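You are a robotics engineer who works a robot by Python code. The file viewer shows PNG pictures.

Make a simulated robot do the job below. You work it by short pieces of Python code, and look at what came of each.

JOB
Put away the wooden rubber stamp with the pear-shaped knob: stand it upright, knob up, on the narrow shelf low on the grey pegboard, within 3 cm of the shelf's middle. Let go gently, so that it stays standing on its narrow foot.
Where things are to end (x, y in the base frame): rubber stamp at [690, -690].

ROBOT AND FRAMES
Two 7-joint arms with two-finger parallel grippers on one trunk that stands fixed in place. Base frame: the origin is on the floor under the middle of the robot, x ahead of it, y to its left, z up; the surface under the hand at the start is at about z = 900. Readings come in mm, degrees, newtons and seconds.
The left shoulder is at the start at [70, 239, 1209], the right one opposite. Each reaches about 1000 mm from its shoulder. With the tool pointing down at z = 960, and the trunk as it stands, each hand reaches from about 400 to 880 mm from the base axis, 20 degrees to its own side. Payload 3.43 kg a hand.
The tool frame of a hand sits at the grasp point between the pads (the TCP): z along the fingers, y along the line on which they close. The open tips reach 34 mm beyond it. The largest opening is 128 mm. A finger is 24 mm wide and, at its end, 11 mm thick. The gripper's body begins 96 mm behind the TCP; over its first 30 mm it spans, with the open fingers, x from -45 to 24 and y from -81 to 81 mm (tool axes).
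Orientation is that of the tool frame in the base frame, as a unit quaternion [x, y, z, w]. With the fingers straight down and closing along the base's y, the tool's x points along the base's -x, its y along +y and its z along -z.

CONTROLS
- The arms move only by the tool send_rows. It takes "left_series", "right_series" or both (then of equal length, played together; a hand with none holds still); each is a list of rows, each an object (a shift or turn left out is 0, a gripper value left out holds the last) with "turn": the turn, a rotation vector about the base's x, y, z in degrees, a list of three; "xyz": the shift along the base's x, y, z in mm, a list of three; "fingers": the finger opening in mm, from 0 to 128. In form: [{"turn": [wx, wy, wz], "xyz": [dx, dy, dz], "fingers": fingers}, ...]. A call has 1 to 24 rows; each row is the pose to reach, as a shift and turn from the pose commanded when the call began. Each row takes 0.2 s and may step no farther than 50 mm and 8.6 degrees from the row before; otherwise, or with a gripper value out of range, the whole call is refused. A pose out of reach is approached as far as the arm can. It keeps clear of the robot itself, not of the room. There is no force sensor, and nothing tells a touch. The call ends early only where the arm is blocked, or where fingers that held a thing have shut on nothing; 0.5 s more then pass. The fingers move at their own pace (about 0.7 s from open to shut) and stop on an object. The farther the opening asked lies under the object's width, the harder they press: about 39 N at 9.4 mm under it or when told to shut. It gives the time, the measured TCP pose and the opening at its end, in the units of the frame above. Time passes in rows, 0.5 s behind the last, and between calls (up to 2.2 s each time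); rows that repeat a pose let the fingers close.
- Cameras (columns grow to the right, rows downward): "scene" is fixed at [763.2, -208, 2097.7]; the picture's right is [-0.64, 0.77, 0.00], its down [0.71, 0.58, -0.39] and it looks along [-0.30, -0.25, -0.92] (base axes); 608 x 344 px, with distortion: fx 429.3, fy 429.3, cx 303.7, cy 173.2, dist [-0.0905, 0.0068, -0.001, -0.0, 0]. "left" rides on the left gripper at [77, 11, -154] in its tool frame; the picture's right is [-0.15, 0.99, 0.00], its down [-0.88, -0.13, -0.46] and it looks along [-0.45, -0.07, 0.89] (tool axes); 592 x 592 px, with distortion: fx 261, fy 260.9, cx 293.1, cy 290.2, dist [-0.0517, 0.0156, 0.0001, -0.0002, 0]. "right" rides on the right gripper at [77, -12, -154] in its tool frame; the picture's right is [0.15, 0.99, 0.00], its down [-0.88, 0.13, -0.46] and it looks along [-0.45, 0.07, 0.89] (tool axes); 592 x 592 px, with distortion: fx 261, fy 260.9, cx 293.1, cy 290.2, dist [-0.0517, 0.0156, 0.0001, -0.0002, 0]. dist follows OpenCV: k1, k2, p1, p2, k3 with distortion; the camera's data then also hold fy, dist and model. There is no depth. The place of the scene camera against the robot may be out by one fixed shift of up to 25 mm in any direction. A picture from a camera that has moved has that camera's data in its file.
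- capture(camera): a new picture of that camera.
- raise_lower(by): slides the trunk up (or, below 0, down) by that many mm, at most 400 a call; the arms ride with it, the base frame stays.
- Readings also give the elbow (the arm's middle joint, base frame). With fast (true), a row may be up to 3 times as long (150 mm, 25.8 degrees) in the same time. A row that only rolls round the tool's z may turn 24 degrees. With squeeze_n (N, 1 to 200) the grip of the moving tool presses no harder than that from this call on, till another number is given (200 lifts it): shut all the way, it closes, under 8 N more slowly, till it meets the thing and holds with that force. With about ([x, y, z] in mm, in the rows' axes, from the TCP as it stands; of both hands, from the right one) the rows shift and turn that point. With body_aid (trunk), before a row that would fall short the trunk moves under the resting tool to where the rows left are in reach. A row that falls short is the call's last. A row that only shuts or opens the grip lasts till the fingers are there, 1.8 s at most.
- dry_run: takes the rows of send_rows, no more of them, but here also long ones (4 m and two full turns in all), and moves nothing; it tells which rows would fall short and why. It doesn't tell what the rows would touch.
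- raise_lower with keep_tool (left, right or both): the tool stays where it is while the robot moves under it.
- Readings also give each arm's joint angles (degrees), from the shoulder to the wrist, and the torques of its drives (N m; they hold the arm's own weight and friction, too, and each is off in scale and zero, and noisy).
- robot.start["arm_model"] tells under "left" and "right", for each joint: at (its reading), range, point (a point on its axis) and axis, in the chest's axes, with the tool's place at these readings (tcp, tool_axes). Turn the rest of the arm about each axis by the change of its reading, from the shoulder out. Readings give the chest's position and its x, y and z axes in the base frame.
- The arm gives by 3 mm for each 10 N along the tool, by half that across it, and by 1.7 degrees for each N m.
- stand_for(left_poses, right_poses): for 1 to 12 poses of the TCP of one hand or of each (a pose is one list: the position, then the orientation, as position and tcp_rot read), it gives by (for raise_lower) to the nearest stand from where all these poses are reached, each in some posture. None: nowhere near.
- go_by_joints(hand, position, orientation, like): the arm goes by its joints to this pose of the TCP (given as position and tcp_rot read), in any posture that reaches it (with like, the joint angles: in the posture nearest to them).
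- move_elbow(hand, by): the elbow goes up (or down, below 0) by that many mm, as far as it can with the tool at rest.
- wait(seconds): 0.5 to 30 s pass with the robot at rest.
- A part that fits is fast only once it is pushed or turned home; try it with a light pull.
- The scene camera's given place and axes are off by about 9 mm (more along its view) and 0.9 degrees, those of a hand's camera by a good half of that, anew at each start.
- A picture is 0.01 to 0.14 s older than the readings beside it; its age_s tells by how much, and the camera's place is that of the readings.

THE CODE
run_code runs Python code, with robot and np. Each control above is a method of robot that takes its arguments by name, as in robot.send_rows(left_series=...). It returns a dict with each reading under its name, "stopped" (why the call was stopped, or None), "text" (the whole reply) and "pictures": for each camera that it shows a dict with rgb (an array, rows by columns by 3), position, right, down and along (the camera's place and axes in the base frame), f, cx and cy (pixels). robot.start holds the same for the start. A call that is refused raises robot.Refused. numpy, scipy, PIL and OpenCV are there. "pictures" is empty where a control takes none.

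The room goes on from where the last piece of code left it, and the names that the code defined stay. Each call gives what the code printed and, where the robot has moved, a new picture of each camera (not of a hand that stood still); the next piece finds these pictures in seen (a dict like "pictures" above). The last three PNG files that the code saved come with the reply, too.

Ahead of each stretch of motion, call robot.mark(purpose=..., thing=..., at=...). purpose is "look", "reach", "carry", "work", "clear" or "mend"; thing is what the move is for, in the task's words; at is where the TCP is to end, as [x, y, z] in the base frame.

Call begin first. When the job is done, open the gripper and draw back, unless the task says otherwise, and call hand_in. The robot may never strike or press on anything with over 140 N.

Request:
begin()

```text
The code runs in /workdir/runs/start0.
time_s: 0.0
left_position: [522.5, -22.0, 1491.4]
left_tcp_rot: [0.001, 1.0, -0.001, -0.001]
left_grip_width: 127.8
left_joint angles: [147.3, -2.8, -112.9, 44.6, -32.2, 115.0, -131.3]
left_joint torques: [20.29, 7.5, 2.53, -4.58, 0.01, -0.38, 0.09]
left_elbow: [309.8, 188.6, 1559.4]
right_position: [366.9, -477.0, 1535.4]
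right_tcp_rot: [0.0, 1.0, 0.0, 0.0]
right_grip_width: 127.8
right_joint angles: [158.1, -8.0, 100.5, 66.1, 25.7, 115.1, 112.8]
right_joint torques: [13.04, -4.12, -2.77, -5.91, -0.23, 0.06, -0.11]
right_elbow: [233.9, -213.9, 1603.2]
trunk travel left (down, up): [-689.0, 251.0]
chest position: [4.1, -1.0, 1208.1]
chest axes: [[1.0, -0.0002, -0.0031], [0.0002, 1.0, 0.001], [0.0031, -0.001, 1.0]]
at 0 s; pictures: scene, right, left
```

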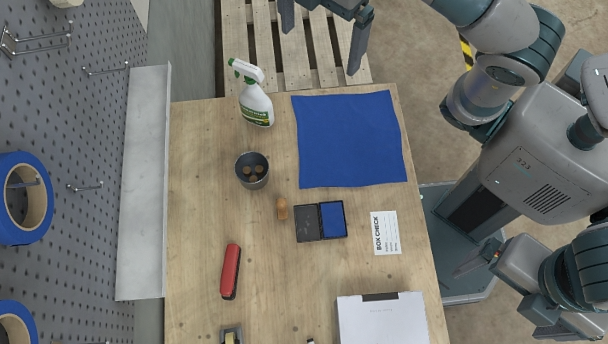

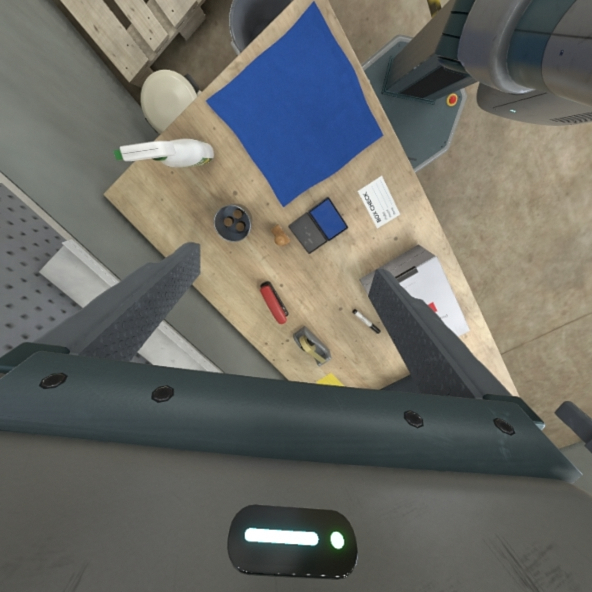

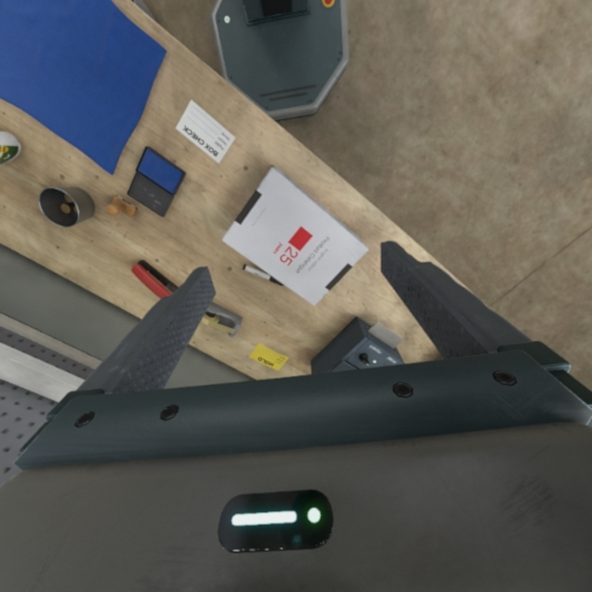

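```python
import cv2, numpy as np
from PIL import Image
st=robot.start
print(st.keys())
for k,p in st['pictures'].items():
    print(k,{a:(b if a!='rgb' else b.shape) for a,b in p.items()})
print(st['arm_model'])
def crop(p,box,s,name):
    im=Image.fromarray(p['rgb']).crop(box); im=im.resize((im.width*s,im.height*s),Image.BICUBIC); im.save(name)
P=st['pictures']
crop(P['scene'],(0,0,608,344),3,'a.png')
crop(P['right'],(200,180,360,300),7,'b.png')
crop(P['left'],(30,130,200,260),7,'c.png')
```

```text
dict_keys(['stopped', 'text', 'time_s', 'left_position', 'left_tcp_rot', 'left_grip_width', 'left_joint angles', 'left_joint torques', 'left_elbow', 'right_position', 'right_tcp_rot', 'right_grip_width', 'right_joint angles', 'right_joint torques', 'right_elbow', 'trunk travel left (down, up)', 'chest position', 'chest axes', 'pictures', 'arm_model'])
scene {'position': array([ 763.2, -208. , 2097.7]), 'right': array([-0.6362,  0.7715,  0.    ]), 'down': array([ 0.7092,  0.5849, -0.3936]), 'along': array([-0.3037, -0.2505, -0.9193]), 'f': 429.3, 'cx': 303.7, 'cy': 173.2, 'fy': 429.3, 'dist': array([-0.0905,  0.0068, -0.001 , -0.    ,  0.    ]), 'model': 'radial', 'age_s': 0.068, 'rgb': (344, 608, 3)}
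right {'position': array([ 289.3, -488.9, 1688.4]), 'right': array([-0.1457,  0.9894,  0.0013]), 'down': array([0.8806, 0.1291, 0.4558]), 'along': array([ 0.4509,  0.0676, -0.8901]), 'f': 261.0, 'cx': 293.1, 'cy': 290.2, 'fy': 260.9, 'dist': array([-0.0517,  0.0156,  0.0001, -0.0002,  0.    ]), 'model': 'radial', 'age_s': 0.032, 'rgb': (592, 592, 3)}
left {'position': array([ 443.2,  -10.6, 1645.6]), 'right': array([0.1463, 0.9892, 0.0017]), 'down': array([ 0.8806, -0.1311,  0.4554]), 'along': array([ 0.4506, -0.0652, -0.8903]), 'f': 261.0, 'cx': 293.1, 'cy': 290.2, 'fy': 260.9, 'dist': array([-0.0517,  0.0156,  0.0001, -0.0002,  0.    ]), 'model': 'radial', 'age_s': 0.05, 'rgb': (592, 592, 3)}
{'left': {'at': [147.32, -2.77, -112.87, 44.64, -32.24, 114.99, -131.26], 'range': [[-66.0, 170.0], [-23.0, 147.0], [-147.0, 147.0], [2.0, 144.0], [-164.0, 164.0], [-115.0, 115.0], [-172.0, 172.0]], 'point': [[66.2, 164.5, 0.4], [66.2, 240.6, 0.3], [135.2, 234.5, 108.6], [306.1, 190.2, 353.2], [375.5, 137.2, 424.2], [511.8, -18.6, 521.9], [512.1, -18.7, 466.9]], 'axis': [[0.0, -1.0, 0.001], [-0.8434, 0.0005, 0.5374], [-0.5367, 0.0476, -0.8424], [0.7871, 0.3878, -0.4796], [-0.5954, 0.6807, -0.4268], [0.7516, 0.6596, 0.0033], [-0.0057, 0.0014, 1.0]], 'slides': [False, False, False, False, False, False, False], 'tcp': [513.1, -19.0, 285.9], 'tool_axes': [[-1.0, -0.0002, -0.0057], [-0.0002, 1.0, -0.0014], [0.0057, -0.0014, -1.0]]}, 'right': {'at': [158.09, -7.98, 100.5, 66.14, 25.67, 115.1, 112.85], 'range': [[-66.0, 170.0], [-23.0, 147.0], [-147.0, 147.0], [2.0, 144.0], [-164.0, 164.0], [-115.0, 115.0], [-172.0, 172.0]], 'point': [[66.2, -162.1, 0.7], [66.2, -238.3, 0.8], [113.4, -220.3, 119.0], [230.5, -210.2, 396.8], [276.2, -283.0, 469.5], [356.2, -473.8, 567.3], [356.5, -473.9, 512.3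]], 'axis': [[0.0, -1.0, 0.001], [0.9289, -0.0004, -0.3703], [0.3667, 0.1398, 0.9198], [0.904, 0.1801, -0.3878], [0.3494, -0.8339, 0.4273], [0.9215, 0.3884, 0.0044], [0.0054, -0.0015, -1.0]], 'slides': [False, False, False, False, False, False, False], 'tcp': [357.4, -474.2, 331.3], 'tool_axes': [[-1.0, 0.0, -0.0054], [0.0, 1.0, -0.0015], [0.0054, -0.0015, -1.0]]}}
at 0 s; pictures: a.png, b.png, c.png
```

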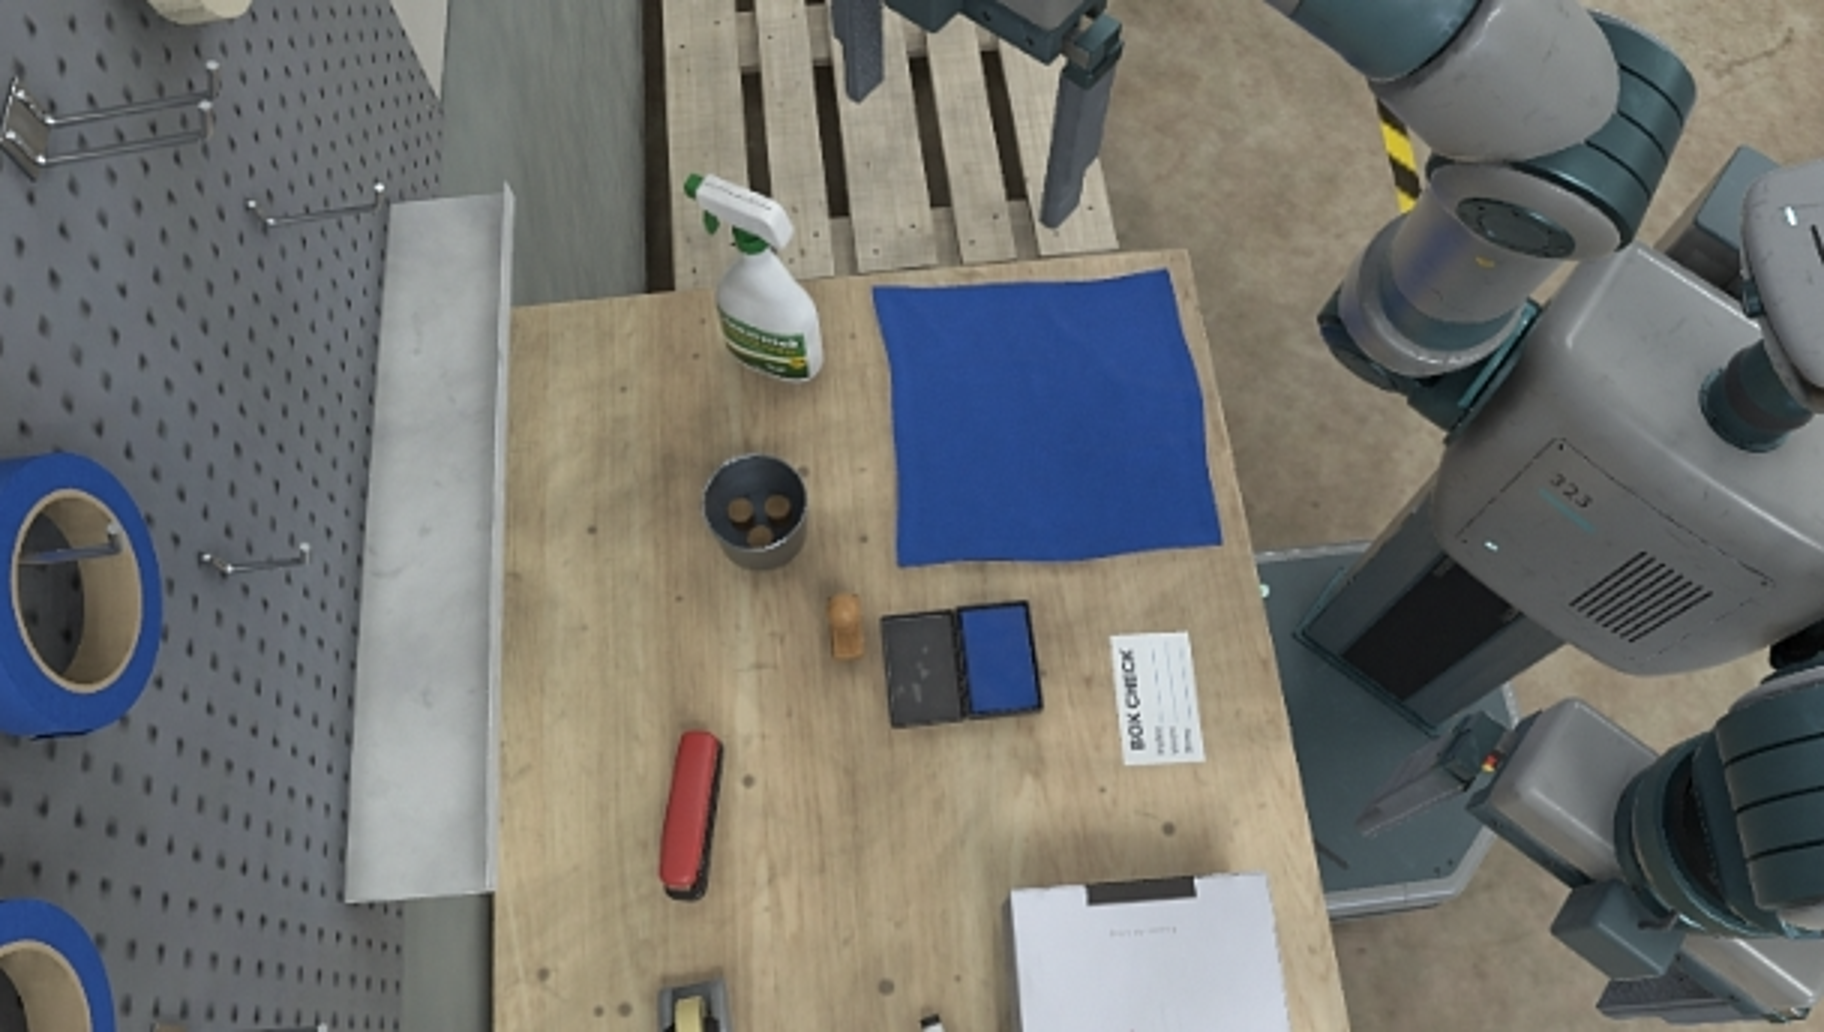

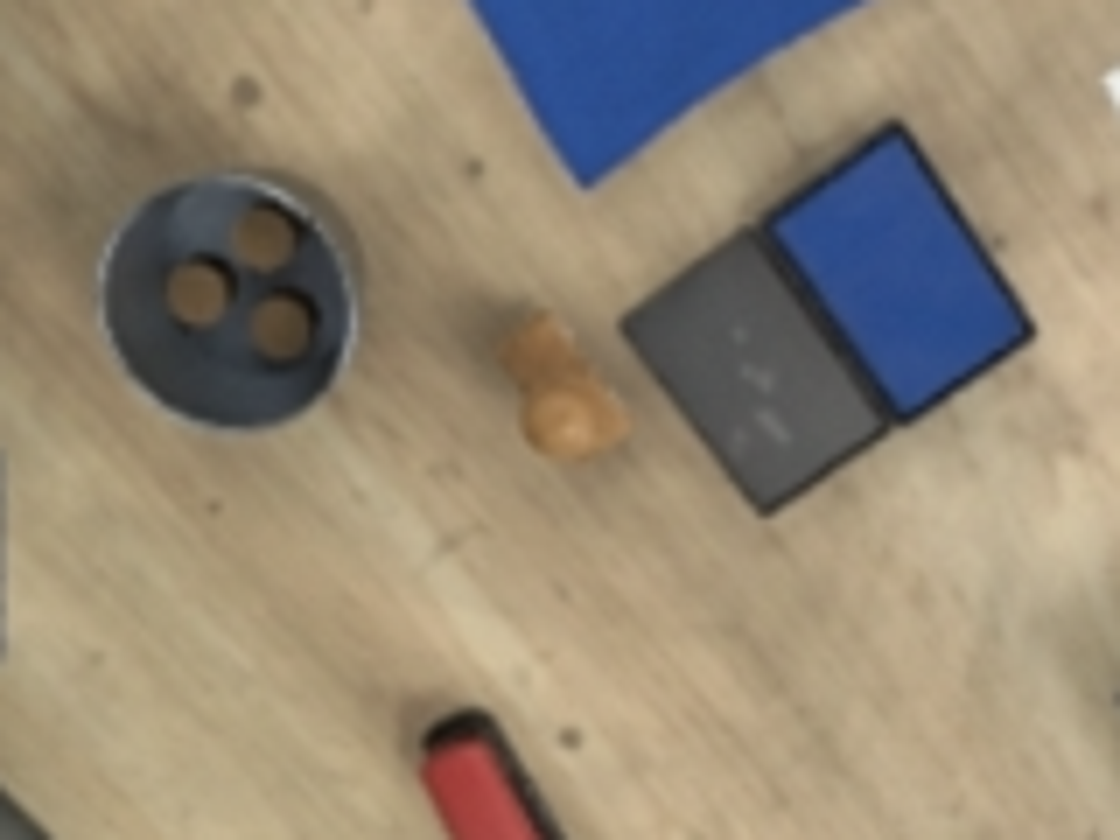

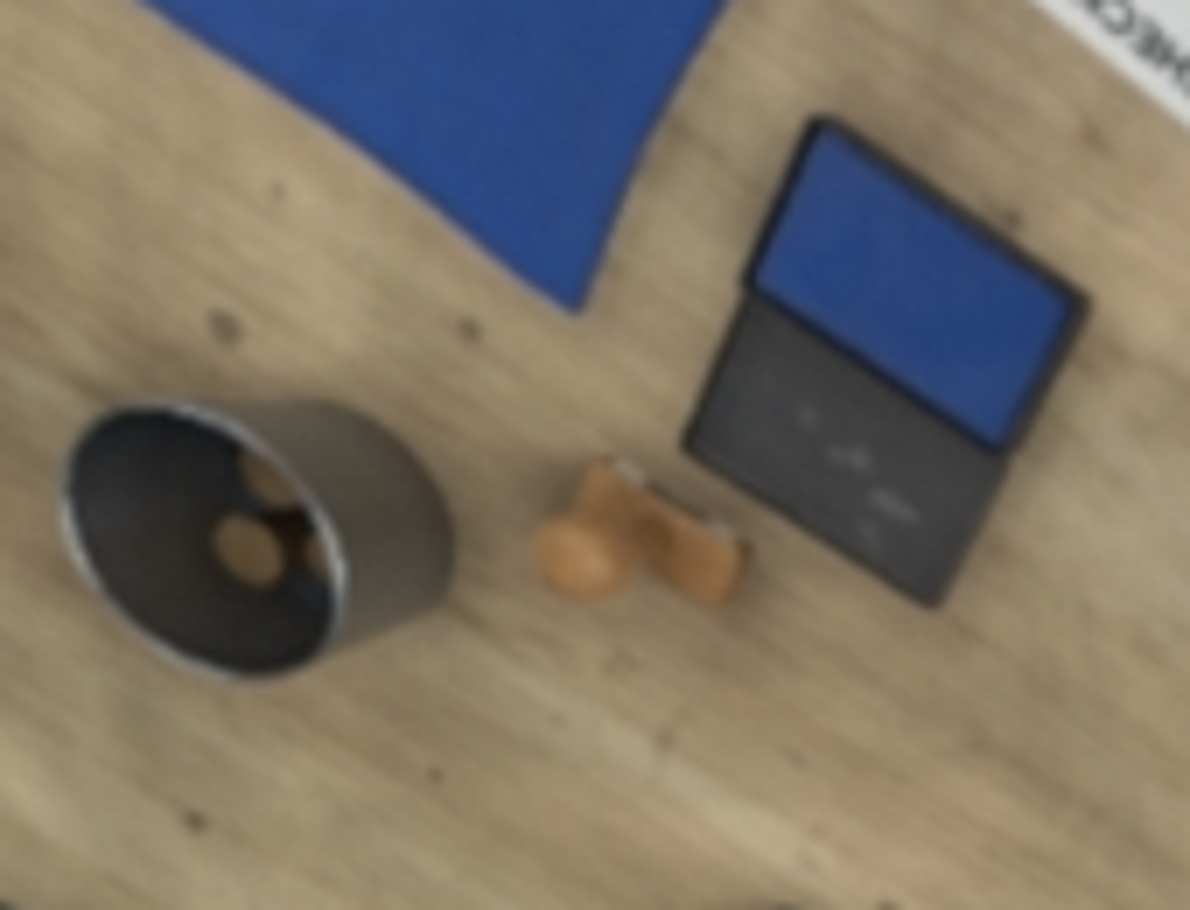

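```python
from scipy.spatial.transform import Rotation as R
from scipy.optimize import least_squares
def Kmat(p): return np.array([[p['f'],0,p['cx']],[0,p['fy'],p['cy']],[0,0,1]])
def Rc(p): return np.array([p['right'],p['down'],p['along']])
def ray(p,uv):
    n=cv2.undistortPointsIter(np.array([[uv]],float),Kmat(p),np.array(p['dist'],float),None,None,(3,50,1e-9))[0,0]
    d=Rc(p).T@np.array([n[0],n[1],1]); return np.array(p['position'],float),d/np.linalg.norm(d)
def proj(p,X):
    X=np.atleast_2d(np.array(X,float)); c=(X-p['position'])@Rc(p).T
    return cv2.projectPoints(c,np.zeros(3),np.zeros(3),Kmat(p),np.array(p['dist'],float))[0][:,0]
def onz(p,uv,z):
    o,d=ray(p,uv); return o+d*(z-o[2])/d[2]
def tri(obs):
    A=np.zeros((3,3));b=np.zeros(3)
    for p,uv in obs:
        o,d=ray(p,uv);M=np.eye(3)-np.outer(d,d);A+=M;b+=M@o
    X=np.linalg.solve(A,b)
    return X.round(1),[ (proj(p,X)[0]-uv).round(1) for p,uv in obs]
S,Rr,L=P['scene'],P['right'],P['left']
def cr(box,s): return lambda x,y:(box[0]+(x+.5)/s-.5,box[1]+(y+.5)/s-.5)
s=cr((0,0),3);r=cr((200,180),7);l=cr((30,130),7)
feats={'cloth':(s(899,567),r(586,189),l(577,317)),
'knot1':(s(802,470),r(246,91),l(224,325)),
'knot2':(s(863,539),r(475,167),l(469,328)),
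'lidA':(s(881,617),r(620,324),l(683,448)),
'lidB':(s(891,729),r(765,517),l(936,608)),
'padA':(s(1028,600),r(898,119),l(820,114)),
'padB':(s(1043,711),r(1037,332),l(1091,297)),
'knob':(s(845,609),r(563,420),l(582,555))}
for k,(a,b,c) in feats.items():
    print(k,tri([(S,a),(Rr,b),(L,c)]),tri([(Rr,b),(L,c)])[0], onz(S,a,900).round(), onz(Rr,b,900).round(), onz(L,c,900).round())
crop(S,(60,40,240,320),5,'a.png')
crop(Rr,(0,160,260,400),5,'b.png')
crop(L,(0,290,160,490),6,'c.png')
```

```text
cloth (array([ 413.8, -502. ,  899.3]), [array([2.9, 1.9]), array([-1.2, -2.6]), array([-1.4,  3.6])]) [ 413.  -495.2  902.7] [ 415. -512.  900.] [ 421. -498.  900.] [ 406. -494.  900.]
knot1 (array([ 394.2, -647.7,  892.8]), [array([3. , 2.5]), array([-1.8, -3.2]), array([-1.3,  4. ])]) [ 393.5 -638.   898.2] [ 396. -658.  900.] [ 401. -641.  900.] [ 386. -632.  900.]
knot2 (array([ 411.6, -549.9,  893.9]), [array([3.1, 2. ]), array([-1.4, -2.9]), array([-1.2,  4.1])]) [ 410.4 -541.7  899.2] [ 414. -560.  900.] [ 418. -544.  900.] [ 403. -537.  900.]
lidA (array([ 466.4, -480.3,  902.4]), [array([3.1, 2.2]), array([-1.2, -2.7]), array([-1.7,  3.7])]) [ 465.4 -473.2  905.3] [ 466. -492.  900.] [ 475. -476.  900.] [ 458. -473.  900.]
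lidB (array([ 543.8, -403.1,  899.7]), [array([3.2, 1.5]), array([-0.9, -2.6]), array([-1.3,  4. ])]) [ 541.3 -396.8  904.8] [ 546. -413.  900.] [ 552. -399.  900.] [ 533. -395.  900.]
padA (array([ 364.6, -378.8,  910.1]), [array([3. , 2.5]), array([-0.6, -3. ]), array([-2.5,  3.9])]) [ 364.9 -372.6  909.1] [ 361. -392.  900.] [ 374. -374.  900.] [ 356. -374.  900.]
padB (array([ 441.3, -301.2,  907.1]), [array([3.1, 1.9]), array([-0.3, -3. ]), array([-2.1,  4.4])]) [ 440.7 -295.5  908. ] [ 441. -312.  900.] [ 451. -296.  900.] [ 432. -295.  900.]
knob (array([ 495.3, -498.8,  959. ]), [array([3.1, 2. ]), array([-1.2, -2.8]), array([-1.5,  4. ])]) [ 493.8 -491.7  962.7] [ 482. -525.  900.] [ 520. -495.  900.] [ 490. -531.  900.]
at 0 s; pictures: a.png, b.png, c.png
```

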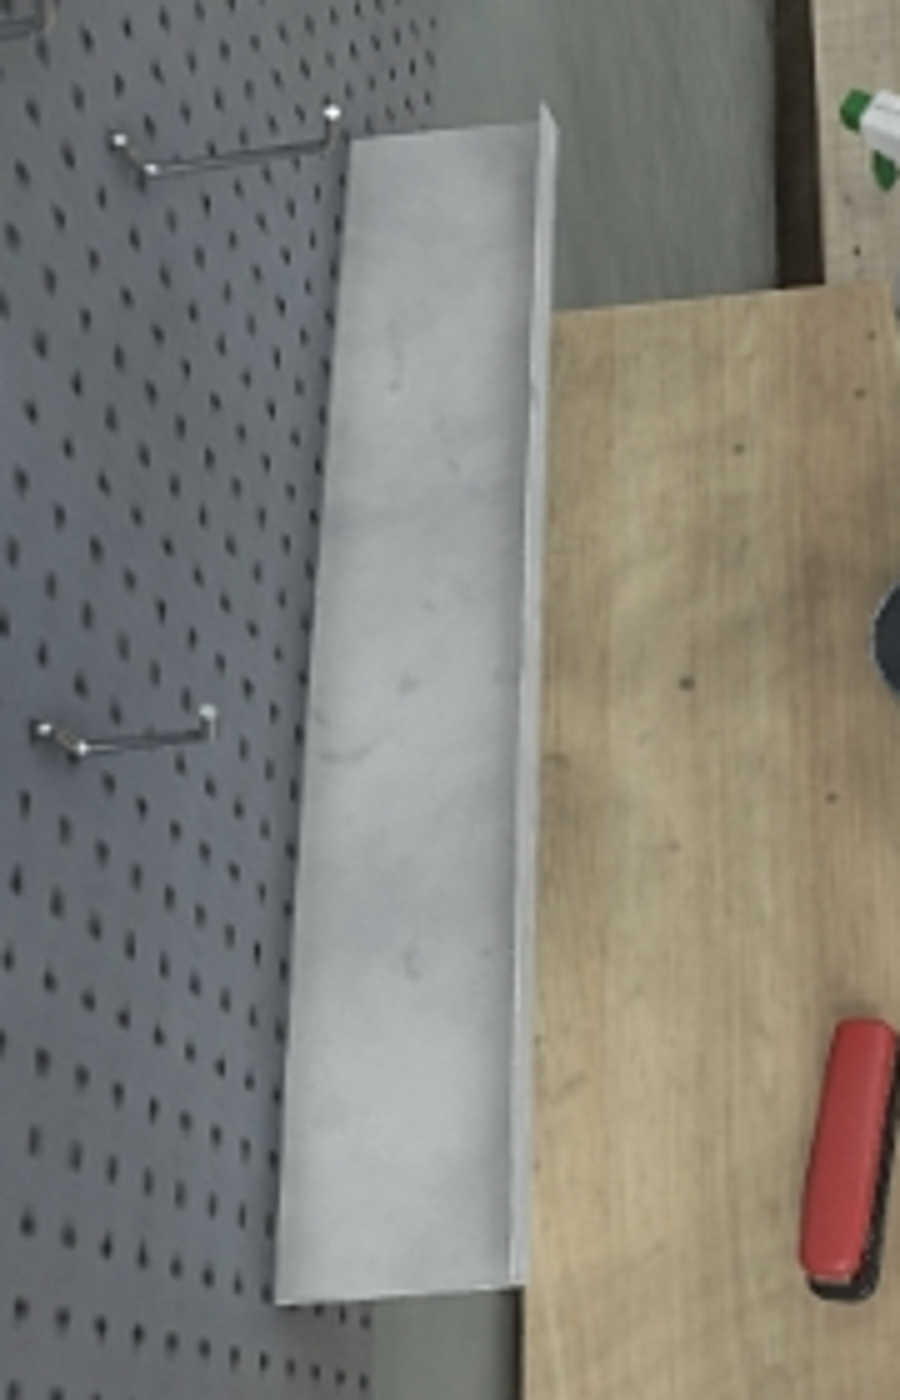

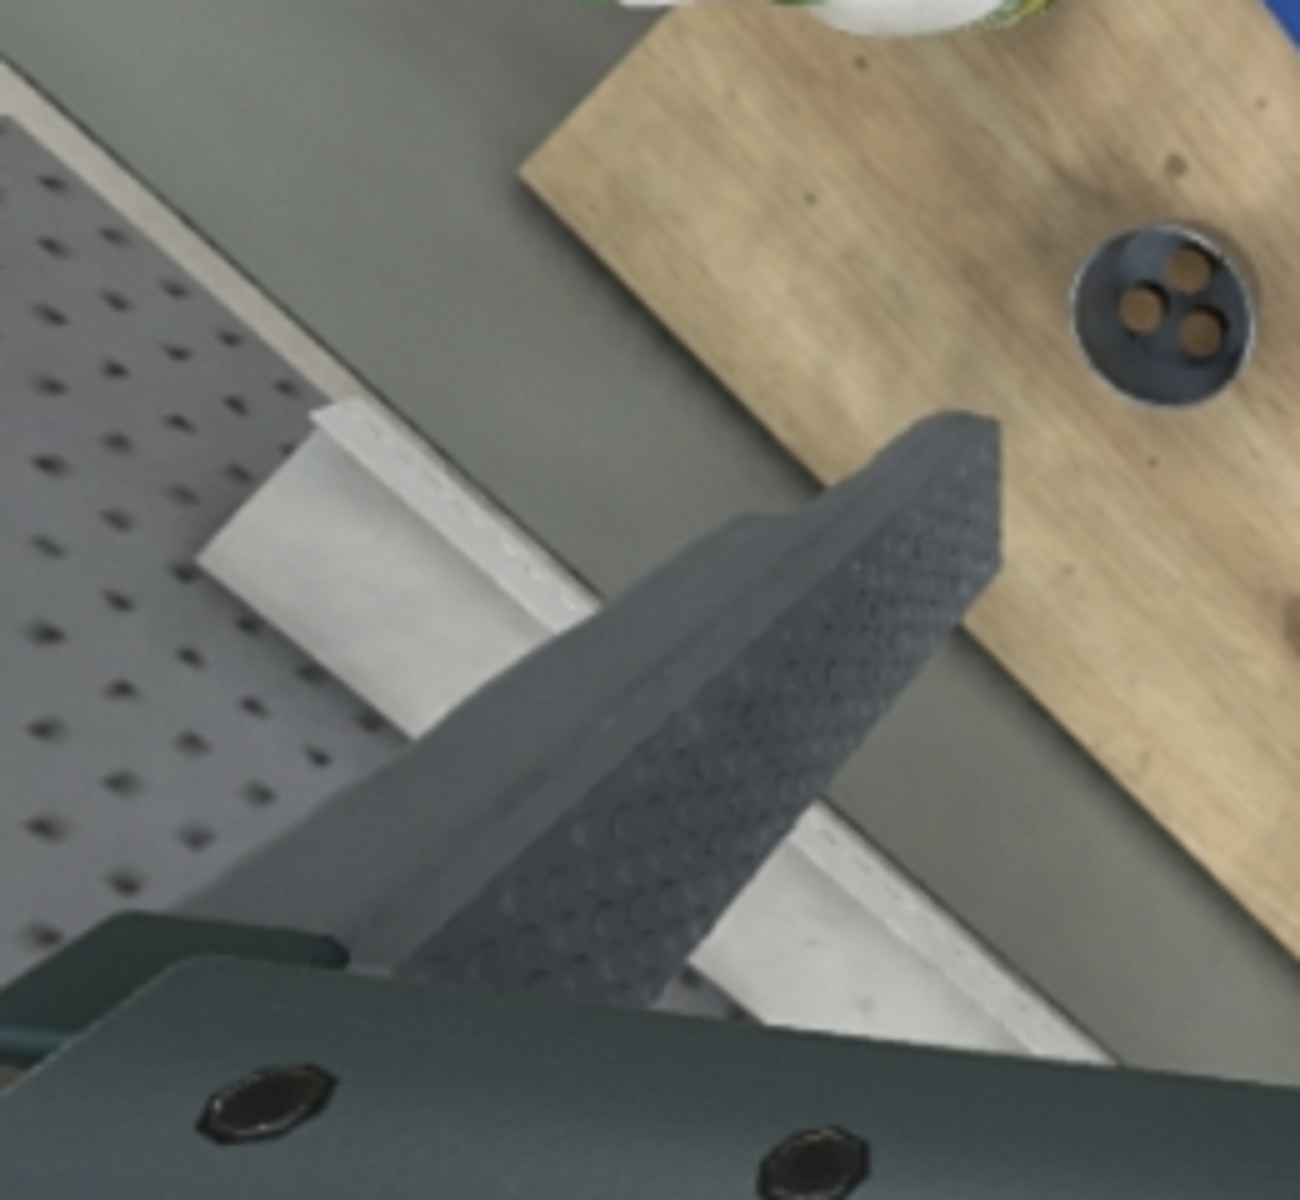

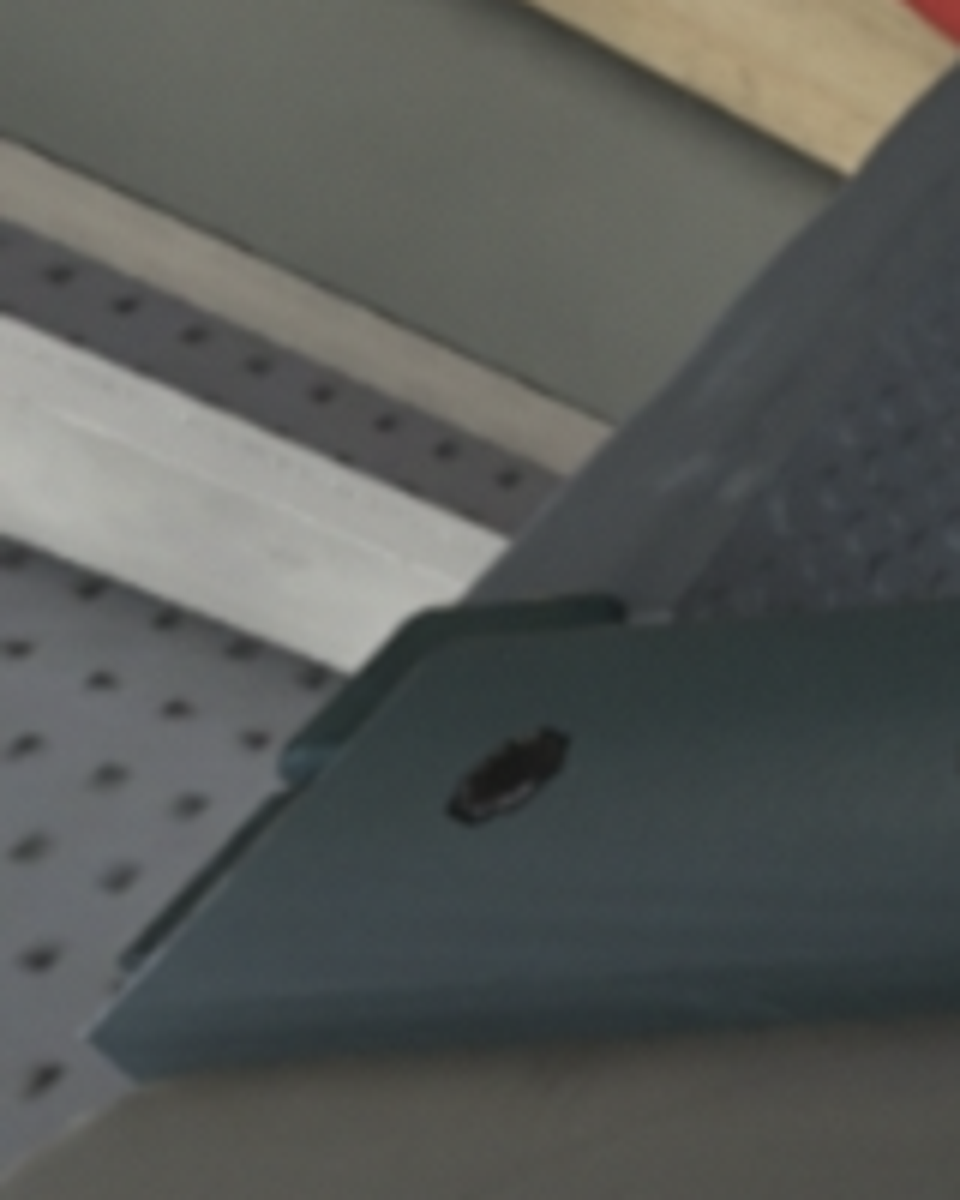

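```python
s2=cr((60,40),5);r2=cr((0,160),5);l2=cr((0,290),6)
for k,(a,b) in {'back':(s2(351,141),r2(196,560)),'liptop':(s2(542,100),r2(310,414)),'lipbot':(s2(557,127),r2(358,397)),'spot':(s2(407,684),r2(865,1004)),
  'tk1':(s2(738,448),r2(811,198)),'tk2':(s2(860,393),r2(861,62)),'tk3':(s2(831,798),r2(1152,462))}.items():
    print(k,tri([(S,a),(Rr,b)]))
for z in (1200,1250,1300):
    c=[onz(S,s2(*q),z).round() for q in [(351,141),(557,127),(527,1284),(276,1303)]]
    print(z,c,np.mean(c,0))
print('table edge',[onz(Rr,r2(*q),900).round() for q in [(518,175),(1298,958)]],[onz(L,l2(*q),900).round() for q in [(525,0),(850,180)]])
crop(S,(0,0,170,120),7,'a.png')
crop(S,(0,130,170,344),6,'b.png')
crop(S,(255,180,315,240),14,'c.png')
```

```text
back (array([ 540.5, -937.3, 1254.5]), [array([1.2, 1.6]), array([-3.4,  0.2])])
liptop (array([ 469.7, -867.7, 1268.9]), [array([1.6, 2.1]), array([-4.5,  0.1])])
lipbot (array([ 469.1, -865.6, 1249.4]), [array([1.6, 1.9]), array([-4.2,  0.1])])
spot (array([ 714.1, -694.1, 1262.3]), [array([1.7, 1.3]), array([-2.2,  0.6])])
tk1 (array([ 448.3, -854.7,  911.4]), [array([1.9, 1.3]), array([-2.7,  0.3])])
tk2 (array([ 370.7, -820.8,  914.1]), [array([2. , 1.2]), array([-2.8,  0.4])])
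tk3 (array([ 580.2, -648.9,  913.6]), [array([1.6, 0.7]), array([-1.6,  0.5])])
1200 [array([ 525., -991., 1200.]), array([ 450., -912., 1200.]), array([ 861., -497., 1200.]), array([ 936., -572., 1200.])] [ 693. -743. 1200.]
1250 [array([ 538., -947., 1250.]), array([ 468., -873., 1250.]), array([ 856., -481., 1250.]), array([ 926., -552., 1250.])] [ 697.   -713.25 1250.  ]
1300 [array([ 551., -904., 1300.]), array([ 485., -833., 1300.]), array([ 850., -465., 1300.]), array([ 917., -531., 1300.])] [ 700.75 -683.25 1300.  ]
table edge [array([  458., -1024.,   900.]), array([ 970., -520.,  900.])] [array([ 719., -735.,  900.]), array([ 856., -602.,  900.])]
at 0 s; pictures: a.png, b.png, c.png
```

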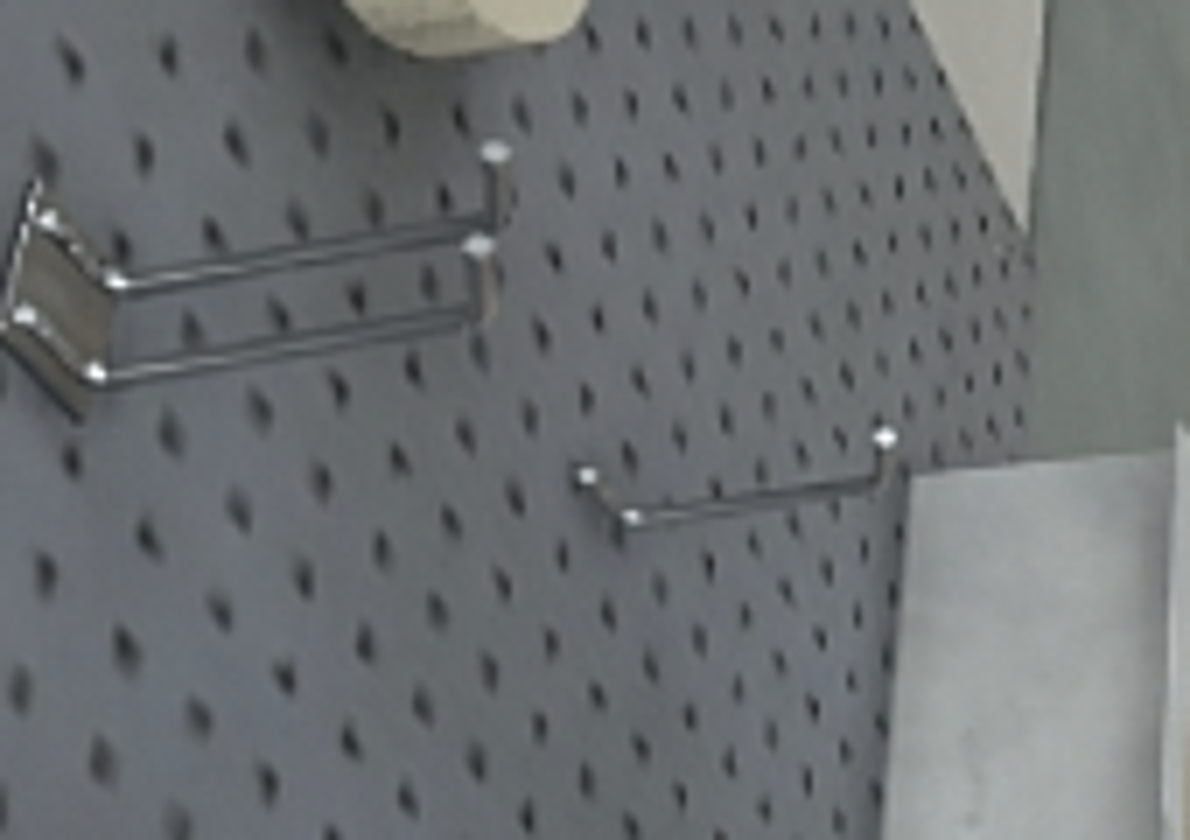

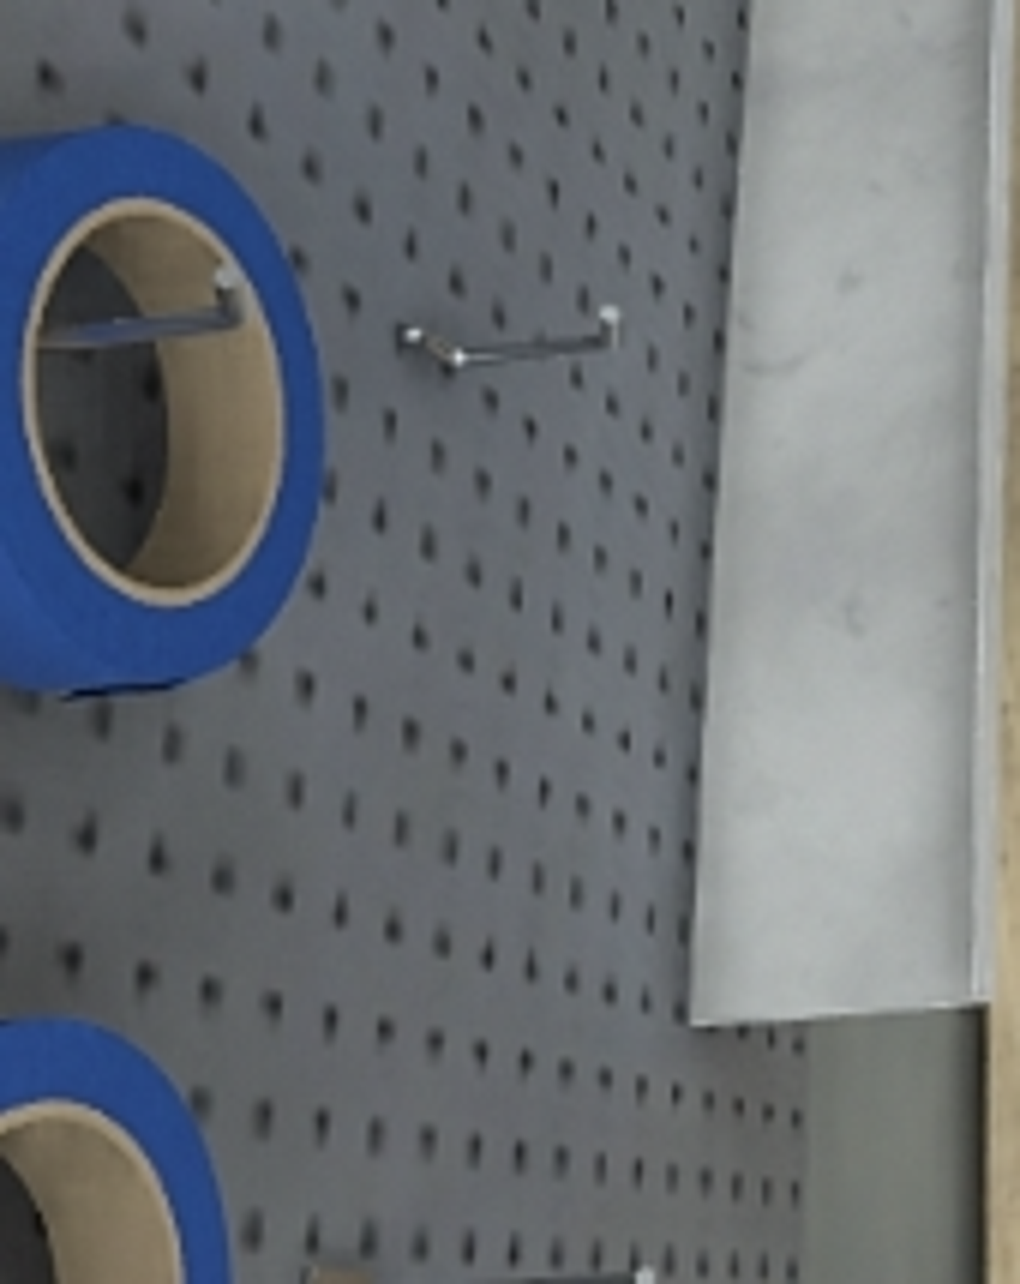

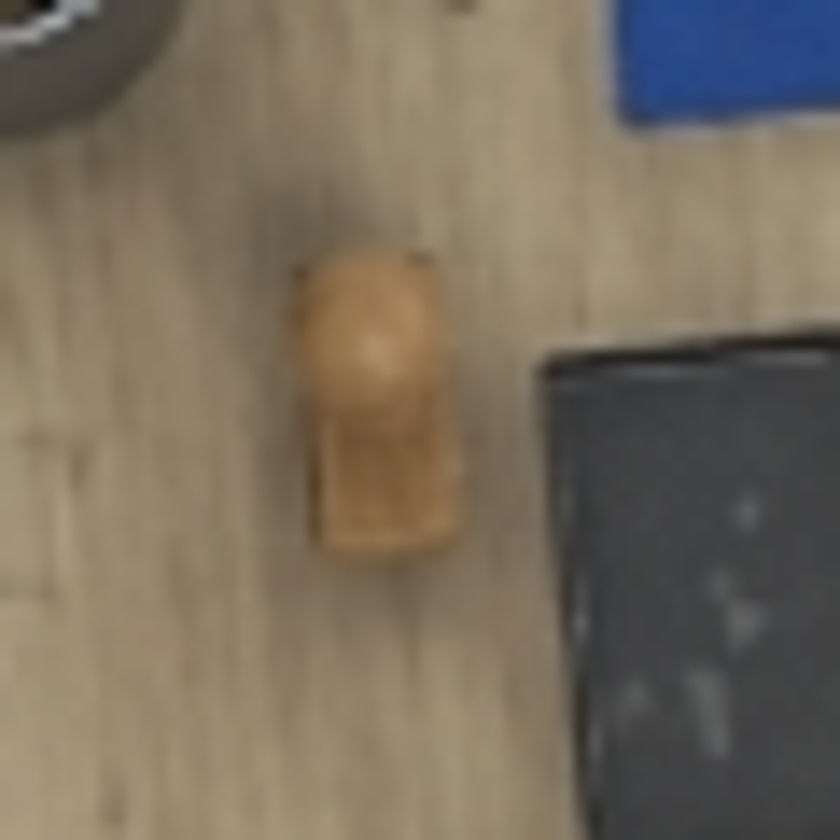

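```python
U=np.array([1,-1,0])/2**.5; V=np.array([1,1,0])/2**.5; Z=np.array([0,0,1.])
def uvz(X): X=np.array(X,float); return np.array([X@U,X@V,X@Z]).T
def W(u,v,z): return u*U+v*V+z*Z
def onu(p,uv,u):
    o,d=ray(p,uv); return o+d*(u-o@U)/(d@U)
print('table front',[uvz(onz(S,s(*q),900)).round() for q in [(1187,250),(1345,1020)]])
print('spray',uvz(onz(S,s(775,360),900)).round(), uvz(tri([(S,s(693,186)),(Rr,(118,153))])[0]))
print('cup',uvz(tri([(L,l(203,540)),(Rr,r(228,303))])[0]))
print('box',[uvz(onz(S,s(*q),980)).round() for q in [(1013,890),(1266,873)]])
print('hooks',[uvz(onu(S,s(*q),1045)).round() for q in [(228,568),(270,221),(40,160)]], 'tape',uvz(onu(S,s(160,610),1000)).round())
def Rtool(tilt,yaw=0):
    a=np.radians(tilt); z=np.sin(a)*U-np.cos(a)*Z; y=V; x=np.cross(y,z)
    return R.from_rotvec([0,0,np.radians(yaw)])*R.from_matrix(np.array([x,y,z]).T)
cur_p=np.array(st['right_position']);cur_R=R.from_quat(st['right_tcp_rot'])
def row(p,Rt,f=None,p0=None,R0=None):
    p0=cur_p if p0 is None else p0; R0=cur_R if R0 is None else R0
    d={'xyz':[float(x) for x in (p-p0)],'turn':[float(x) for x in (Rt*R0.inv()).as_rotvec(degrees=True)]}
    if f is not None:d['fingers']=float(f)
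    return d
for tilt in (35,45):
    Rg=Rtool(tilt); zt=Rg.as_matrix()[:,2]
    g=W(697,1,962)
    wp=[g-110*zt,g,g+Z*100,W(800,0,1370),W(976,0,1370),W(976,0,1310)]
    for n in (1,2,6):
        o=robot.dry_run(right_series=[row(p,Rg) for p in wp[:n]]); print(tilt,n,o['text'])
```

```text
table front [array([ 299., -417.,  900.]), array([302., 399., 900.])]
spray [ 766. -318.  900.] [ 808.93015768 -349.59359262 1154.5       ]
cup [ 772.58486912 -115.25840533  967.7       ]
box [array([588., 263., 980.]), array([371., 272., 980.])]
hooks [array([1045.,  104., 1440.]), array([1045., -130., 1443.]), array([1045.,  -12., 1653.])] tape [1000.  182. 1577.]
35 1 right hand would fall short: row 1 (row 1: joint 4 at its end (1 is at the shoulder); short by 12.0 mm and 2.0 degrees; the last pose is in reach with the trunk moved by -50.0 mm; with body_aid the robot looks for a place from which the rows are in reach)
35 2 right hand would fall short: row 1 (row 1: joint 4 at its end (1 is at the shoulder); short by 12.0 mm and 2.0 degrees; another posture of the arm reaches the last pose; with body_aid the robot looks for a place from which the rows are in reach)
35 6 right hand would fall short: row 1 (row 1: joint 4 at its end (1 is at the shoulder); short by 12.0 mm and 2.0 degrees; another posture of the arm reaches the last pose; with body_aid the robot looks for a place from which the rows are in reach)
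45 1 right hand would fall short: row 1 (row 1: the arm would meet the robot's body; short by 296.0 mm and 37.0 degrees; the last pose is in reach with the trunk moved by -200.0 mm; with body_aid the robot looks for a place from which the rows are in reach)
45 2 right hand would fall short: row 1, 2 (row 1: the arm would meet the robot's body; short by 296.0 mm and 37.0 degrees; another posture of the arm reaches the last pose; with body_aid the robot looks for a place from which the rows are in reach)
45 6 right hand would fall short: row 1, 2, 4, 5, 6 (row 1: the arm would meet the robot's body; short by 296.0 mm and 37.0 degrees; another posture of the arm reaches the last pose; with body_aid the robot looks for a place from which the rows are in reach)
at 0 s; pictures: scene
```

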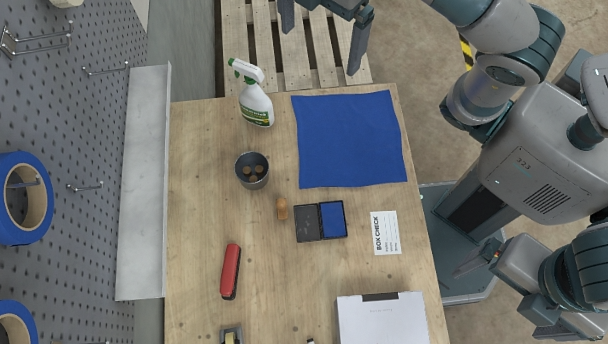

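```python
AM=st['arm_model']['right']
CP=np.array(st['chest position']);CA=np.array(st['chest axes'])
def fk(q,CP=CP,CA=CA):
    Rm=np.eye(3);t=np.zeros(3);pts=[]
    for i in range(7):
        a=np.array(AM['axis'][i]);a=a/np.linalg.norm(a);p=np.array(AM['point'][i])
        pts.append(Rm@p+t)
        Ri=R.from_rotvec(a*np.radians(q[i]-AM['at'][i])).as_matrix()
        t=t+Rm@(p-Ri@p);Rm=Rm@Ri
    tcp=Rm@np.array(AM['tcp'])+t; T=Rm@np.array(AM['tool_axes']).T
    return CP+CA.T@tcp,R.from_matrix(CA.T@T),CP+np.array(pts)@CA
q0=np.array(st['right_joint angles'])
print(fk(q0)[0],fk(q0)[2].round())
rng=np.array(AM['range'])
def ik(p,Rt,qi,w=0.02):
    def f(q):
        a,b,_=fk(q); return np.r_[a-p,(b*Rt.inv()).as_rotvec(degrees=True)*5,w*(q-qi)]
    o=least_squares(f,np.clip(qi,rng[:,0]+.1,rng[:,1]-.1),bounds=(rng[:,0],rng[:,1])); return o.x,np.linalg.norm(o.fun[:6])
from scipy.spatial.transform import Slerp
def bez(c,t):
    c=[np.array(x,float) for x in c]
    while len(c)>1:c=[(1-t)*a+t*b for a,b in zip(c,c[1:])]
    return c[0]
for tilt in (30,35):
    Rg=Rtool(tilt)
    sl=Slerp([0,1],R.concatenate([cur_R,Rg]))
    pre=W(675,1,1065)
    path=[(bez([cur_p,W(740,-10,1400),W(700,0,1200),pre],t),sl(t)) for t in np.linspace(0,1,15)[1:]]
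    path+=[(W(697,1,962),Rg),(W(710,0,1100),Rg),(W(780,0,1250),Rg),(W(850,0,1360),Rg),(W(976,0,1360),Rg),(W(976,0,1310),Rg)]
    q=q0
    for p,Rt in path:
        q,e=ik(p,Rt,q);pts=fk(q)[2]
        print(uvz(p).round(),q.round(),round(e,1),'elbow',uvz(pts[3]).round(),'wrist',uvz(pts[5]).round())
    print(robot.dry_run(right_series=[row(p,Rt) for p,Rt in path])['text'])
```

```text
[ 362.58884    -475.42165931 1538.12788965] [[  70. -163. 1208.]
 [  70. -239. 1208.]
 [ 118. -221. 1327.]
 [ 236. -211. 1604.]
 [ 282. -284. 1677.]
 [ 362. -475. 1774.]
 [ 362. -475. 1719.]]
[ 625.  -64. 1505.] [155.  -8. 101.  70.  30. 109. 116.] 0.0 elbow [ 329.   34. 1594.] wrist [ 616.  -67. 1741.]
[ 647.  -52. 1474.] [152.  -9. 101.  74.  33. 104. 119.] 0.0 elbow [ 336.   52. 1585.] wrist [ 630.  -58. 1709.]
[ 666.  -42. 1441.] [150. -11. 101.  80.  37.  98. 120.] 0.0 elbow [ 339.   69. 1575.] wrist [ 640.  -50. 1675.]
[ 679.  -33. 1407.] [148. -12. 101.  85.  40.  92. 122.] 0.0 elbow [ 341.   87. 1565.] wrist [ 645.  -43. 1640.]
[ 689.  -25. 1372.] [146. -14. 102.  91.  44.  86. 123.] 0.0 elbow [ 342.  104. 1554.] wrist [ 646.  -36. 1603.]
[ 696.  -19. 1336.] [143. -15. 102.  97.  48.  80. 123.] 0.0 elbow [ 342.  121. 1543.] wrist [ 643.  -31. 1566.]
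[ 699.  -13. 1300.] [141. -17. 103. 102.  52.  74. 123.] 0.0 elbow [ 341.  137. 1531.] wrist [ 638.  -26. 1528.]
[ 700.   -9. 1264.] [139. -18. 104. 108.  57.  69. 122.] 0.0 elbow [ 341.  151. 1519.] wrist [ 630.  -21. 1489.]
[ 698.   -6. 1229.] [137. -20. 106. 114.  63.  64. 121.] 0.0 elbow [ 341.  165. 1507.] wrist [ 620.  -17. 1451.]
[ 695.   -3. 1194.] [135. -21. 108. 119.  70.  59. 119.] 0.0 elbow [ 341.  177. 1494.] wrist [ 609.  -13. 1413.]
[ 6.910e+02 -1.000e+00  1.159e+03] [133. -22. 110. 124.  78.  54. 117.] 0.0 elbow [ 344.  189. 1480.] wrist [ 596.  -10. 1375.]
[ 686.   -0. 1126.] [131. -23. 112. 128.  87.  51. 113.] 0.0 elbow [ 347.  201. 1464.] wrist [ 583.   -6. 1339.]
[6.810e+02 1.000e+00 1.095e+03] [128. -23. 115. 132.  96.  48. 109.] 0.0 elbow [ 352.  211. 1448.] wrist [ 570.   -3. 1303.]
[6.750e+02 1.000e+00 1.065e+03] [126. -23. 119. 135. 107.  46. 105.] 0.0 elbow [ 358.  219. 1435.] wrist [5.570e+02 1.000e+00 1.269e+03]
[697.   1. 962.] [111. -20. 121. 132. 126.  50.  97.] 0.0 elbow [ 414.  241. 1338.] wrist [5.790e+02 1.000e+00 1.166e+03]
[ 710.    0. 1100.] [124. -23. 111. 128.  98.  51. 114.] 0.0 elbow [ 366.  222. 1424.] wrist [ 592.    0. 1304.]
[ 780.   -0. 1250.] [128. -18.  98. 105.  75.  63. 136.] 0.0 elbow [ 381.  189. 1460.] wrist [ 662.    0. 1454.]
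[ 850.    0. 1360.] [130.  -8.  92.  79.  66.  74. 151.] 0.0 elbow [ 433.  134. 1481.] wrist [ 732.    0. 1564.]
[ 976.    0. 1360.] [124.  12.  92.  40.  66.  79. 169.] 0.0 elbow [ 546.   36. 1440.] wrist [ 858.    0. 1564.]
[ 976.    0. 1310.] [122.   8.  94.  51.  68.  74. 163.] 0.0 elbow [ 539.   67. 1426.] wrist [ 858.    0. 1514.]
every row is in reach
[ 625.  -64. 1505.] [155.  -9. 101.  70.  30. 109. 116.] 0.0 elbow [ 328.   35. 1594.] wrist [ 615.  -68. 1741.]
[ 647.  -52. 1474.] [153. -10. 101.  75.  34. 103. 118.] 0.0 elbow [ 333.   52. 1585.] wrist [ 628.  -59. 1709.]
[ 666.  -42. 1441.] [150. -11. 101.  80.  37.  97. 120.] 0.0 elbow [ 336.   70. 1576.] wrist [ 636.  -51. 1675.]
[ 679.  -33. 1407.] [148. -13. 101.  86.  41.  90. 121.] 0.0 elbow [ 336.   88. 1566.] wrist [ 639.  -44. 1639.]
[ 689.  -25. 1372.] [146. -14. 102.  92.  45.  84. 122.] 0.0 elbow [ 336.  105. 1555.] wrist [ 639.  -38. 1602.]
[ 696.  -19. 1336.] [144. -16. 102.  98.  49.  78. 122.] 0.0 elbow [ 335.  122. 1544.] wrist [ 635.  -33. 1564.]
[ 699.  -13. 1300.] [142. -18. 103. 104.  54.  72. 121.] 0.0 elbow [ 334.  138. 1533.] wrist [ 628.  -28. 1525.]
[ 700.   -9. 1264.] [140. -19. 105. 110.  60.  66. 120.] 0.0 elbow [ 332.  153. 1521.] wrist [ 619.  -23. 1485.]
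[ 698.   -6. 1229.] [138. -21. 107. 116.  66.  61. 118.] 0.0 elbow [ 332.  166. 1509.] wrist [ 608.  -19. 1446.]
[ 695.   -3. 1194.] [136. -22. 109. 122.  74.  56. 116.] 0.0 elbow [ 333.  178. 1496.] wrist [ 595.  -15. 1407.]
[ 6.910e+02 -1.000e+00  1.159e+03] [134. -23. 111. 126.  83.  52. 112.] 0.0 elbow [ 335.  191. 1481.] wrist [ 582.  -11. 1368.]
[ 686.   -0. 1126.] [132. -23. 115. 131.  94.  47. 107.] 0.0 elbow [ 339.  199. 1471.] wrist [ 568.   -7. 1330.]
[6.810e+02 1.000e+00 1.095e+03] [130. -23. 119. 135. 106.  44. 101.] 0.0 elbow [ 345.  206. 1459.] wrist [ 553.   -3. 1294.]
[6.750e+02 1.000e+00 1.065e+03] [128. -23. 122. 138. 119.  43.  95.] 0.0 elbow [ 353.  215. 1442.] wrist [5.400e+02 1.000e+00 1.258e+03]
[697.   1. 962.] [111. -20. 124. 134. 137.  50.  89.] 0.0 elbow [ 411.  242. 1338.] wrist [5.620e+02 1.000e+00 1.155e+03]
[ 710.    0. 1100.] [127. -22. 116. 131. 107.  45. 106.] 0.0 elbow [ 358.  212. 1443.] wrist [ 575.    0. 1293.]
[ 780.   -0. 1250.] [130. -20. 101. 109.  79.  56. 132.] 0.0 elbow [ 365.  188. 1470.] wrist [ 645.    0. 1443.]
[ 850.    0. 1360.] [131. -11.  94.  84.  68.  67. 148.] 0.0 elbow [ 415.  142. 1487.] wrist [ 715.    0. 1553.]
[ 976.    0. 1360.] [125.   7.  94.  50.  67.  72. 164.] 0.0 elbow [ 526.   63. 1448.] wrist [ 841.    0. 1553.]
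[ 976.    0. 1310.] [123.   5.  96.  59.  70.  66. 158.] 0.0 elbow [ 521.   87. 1434.] wrist [ 841.    0. 1503.]
every row is in reach
at 0 s; pictures: scene
```

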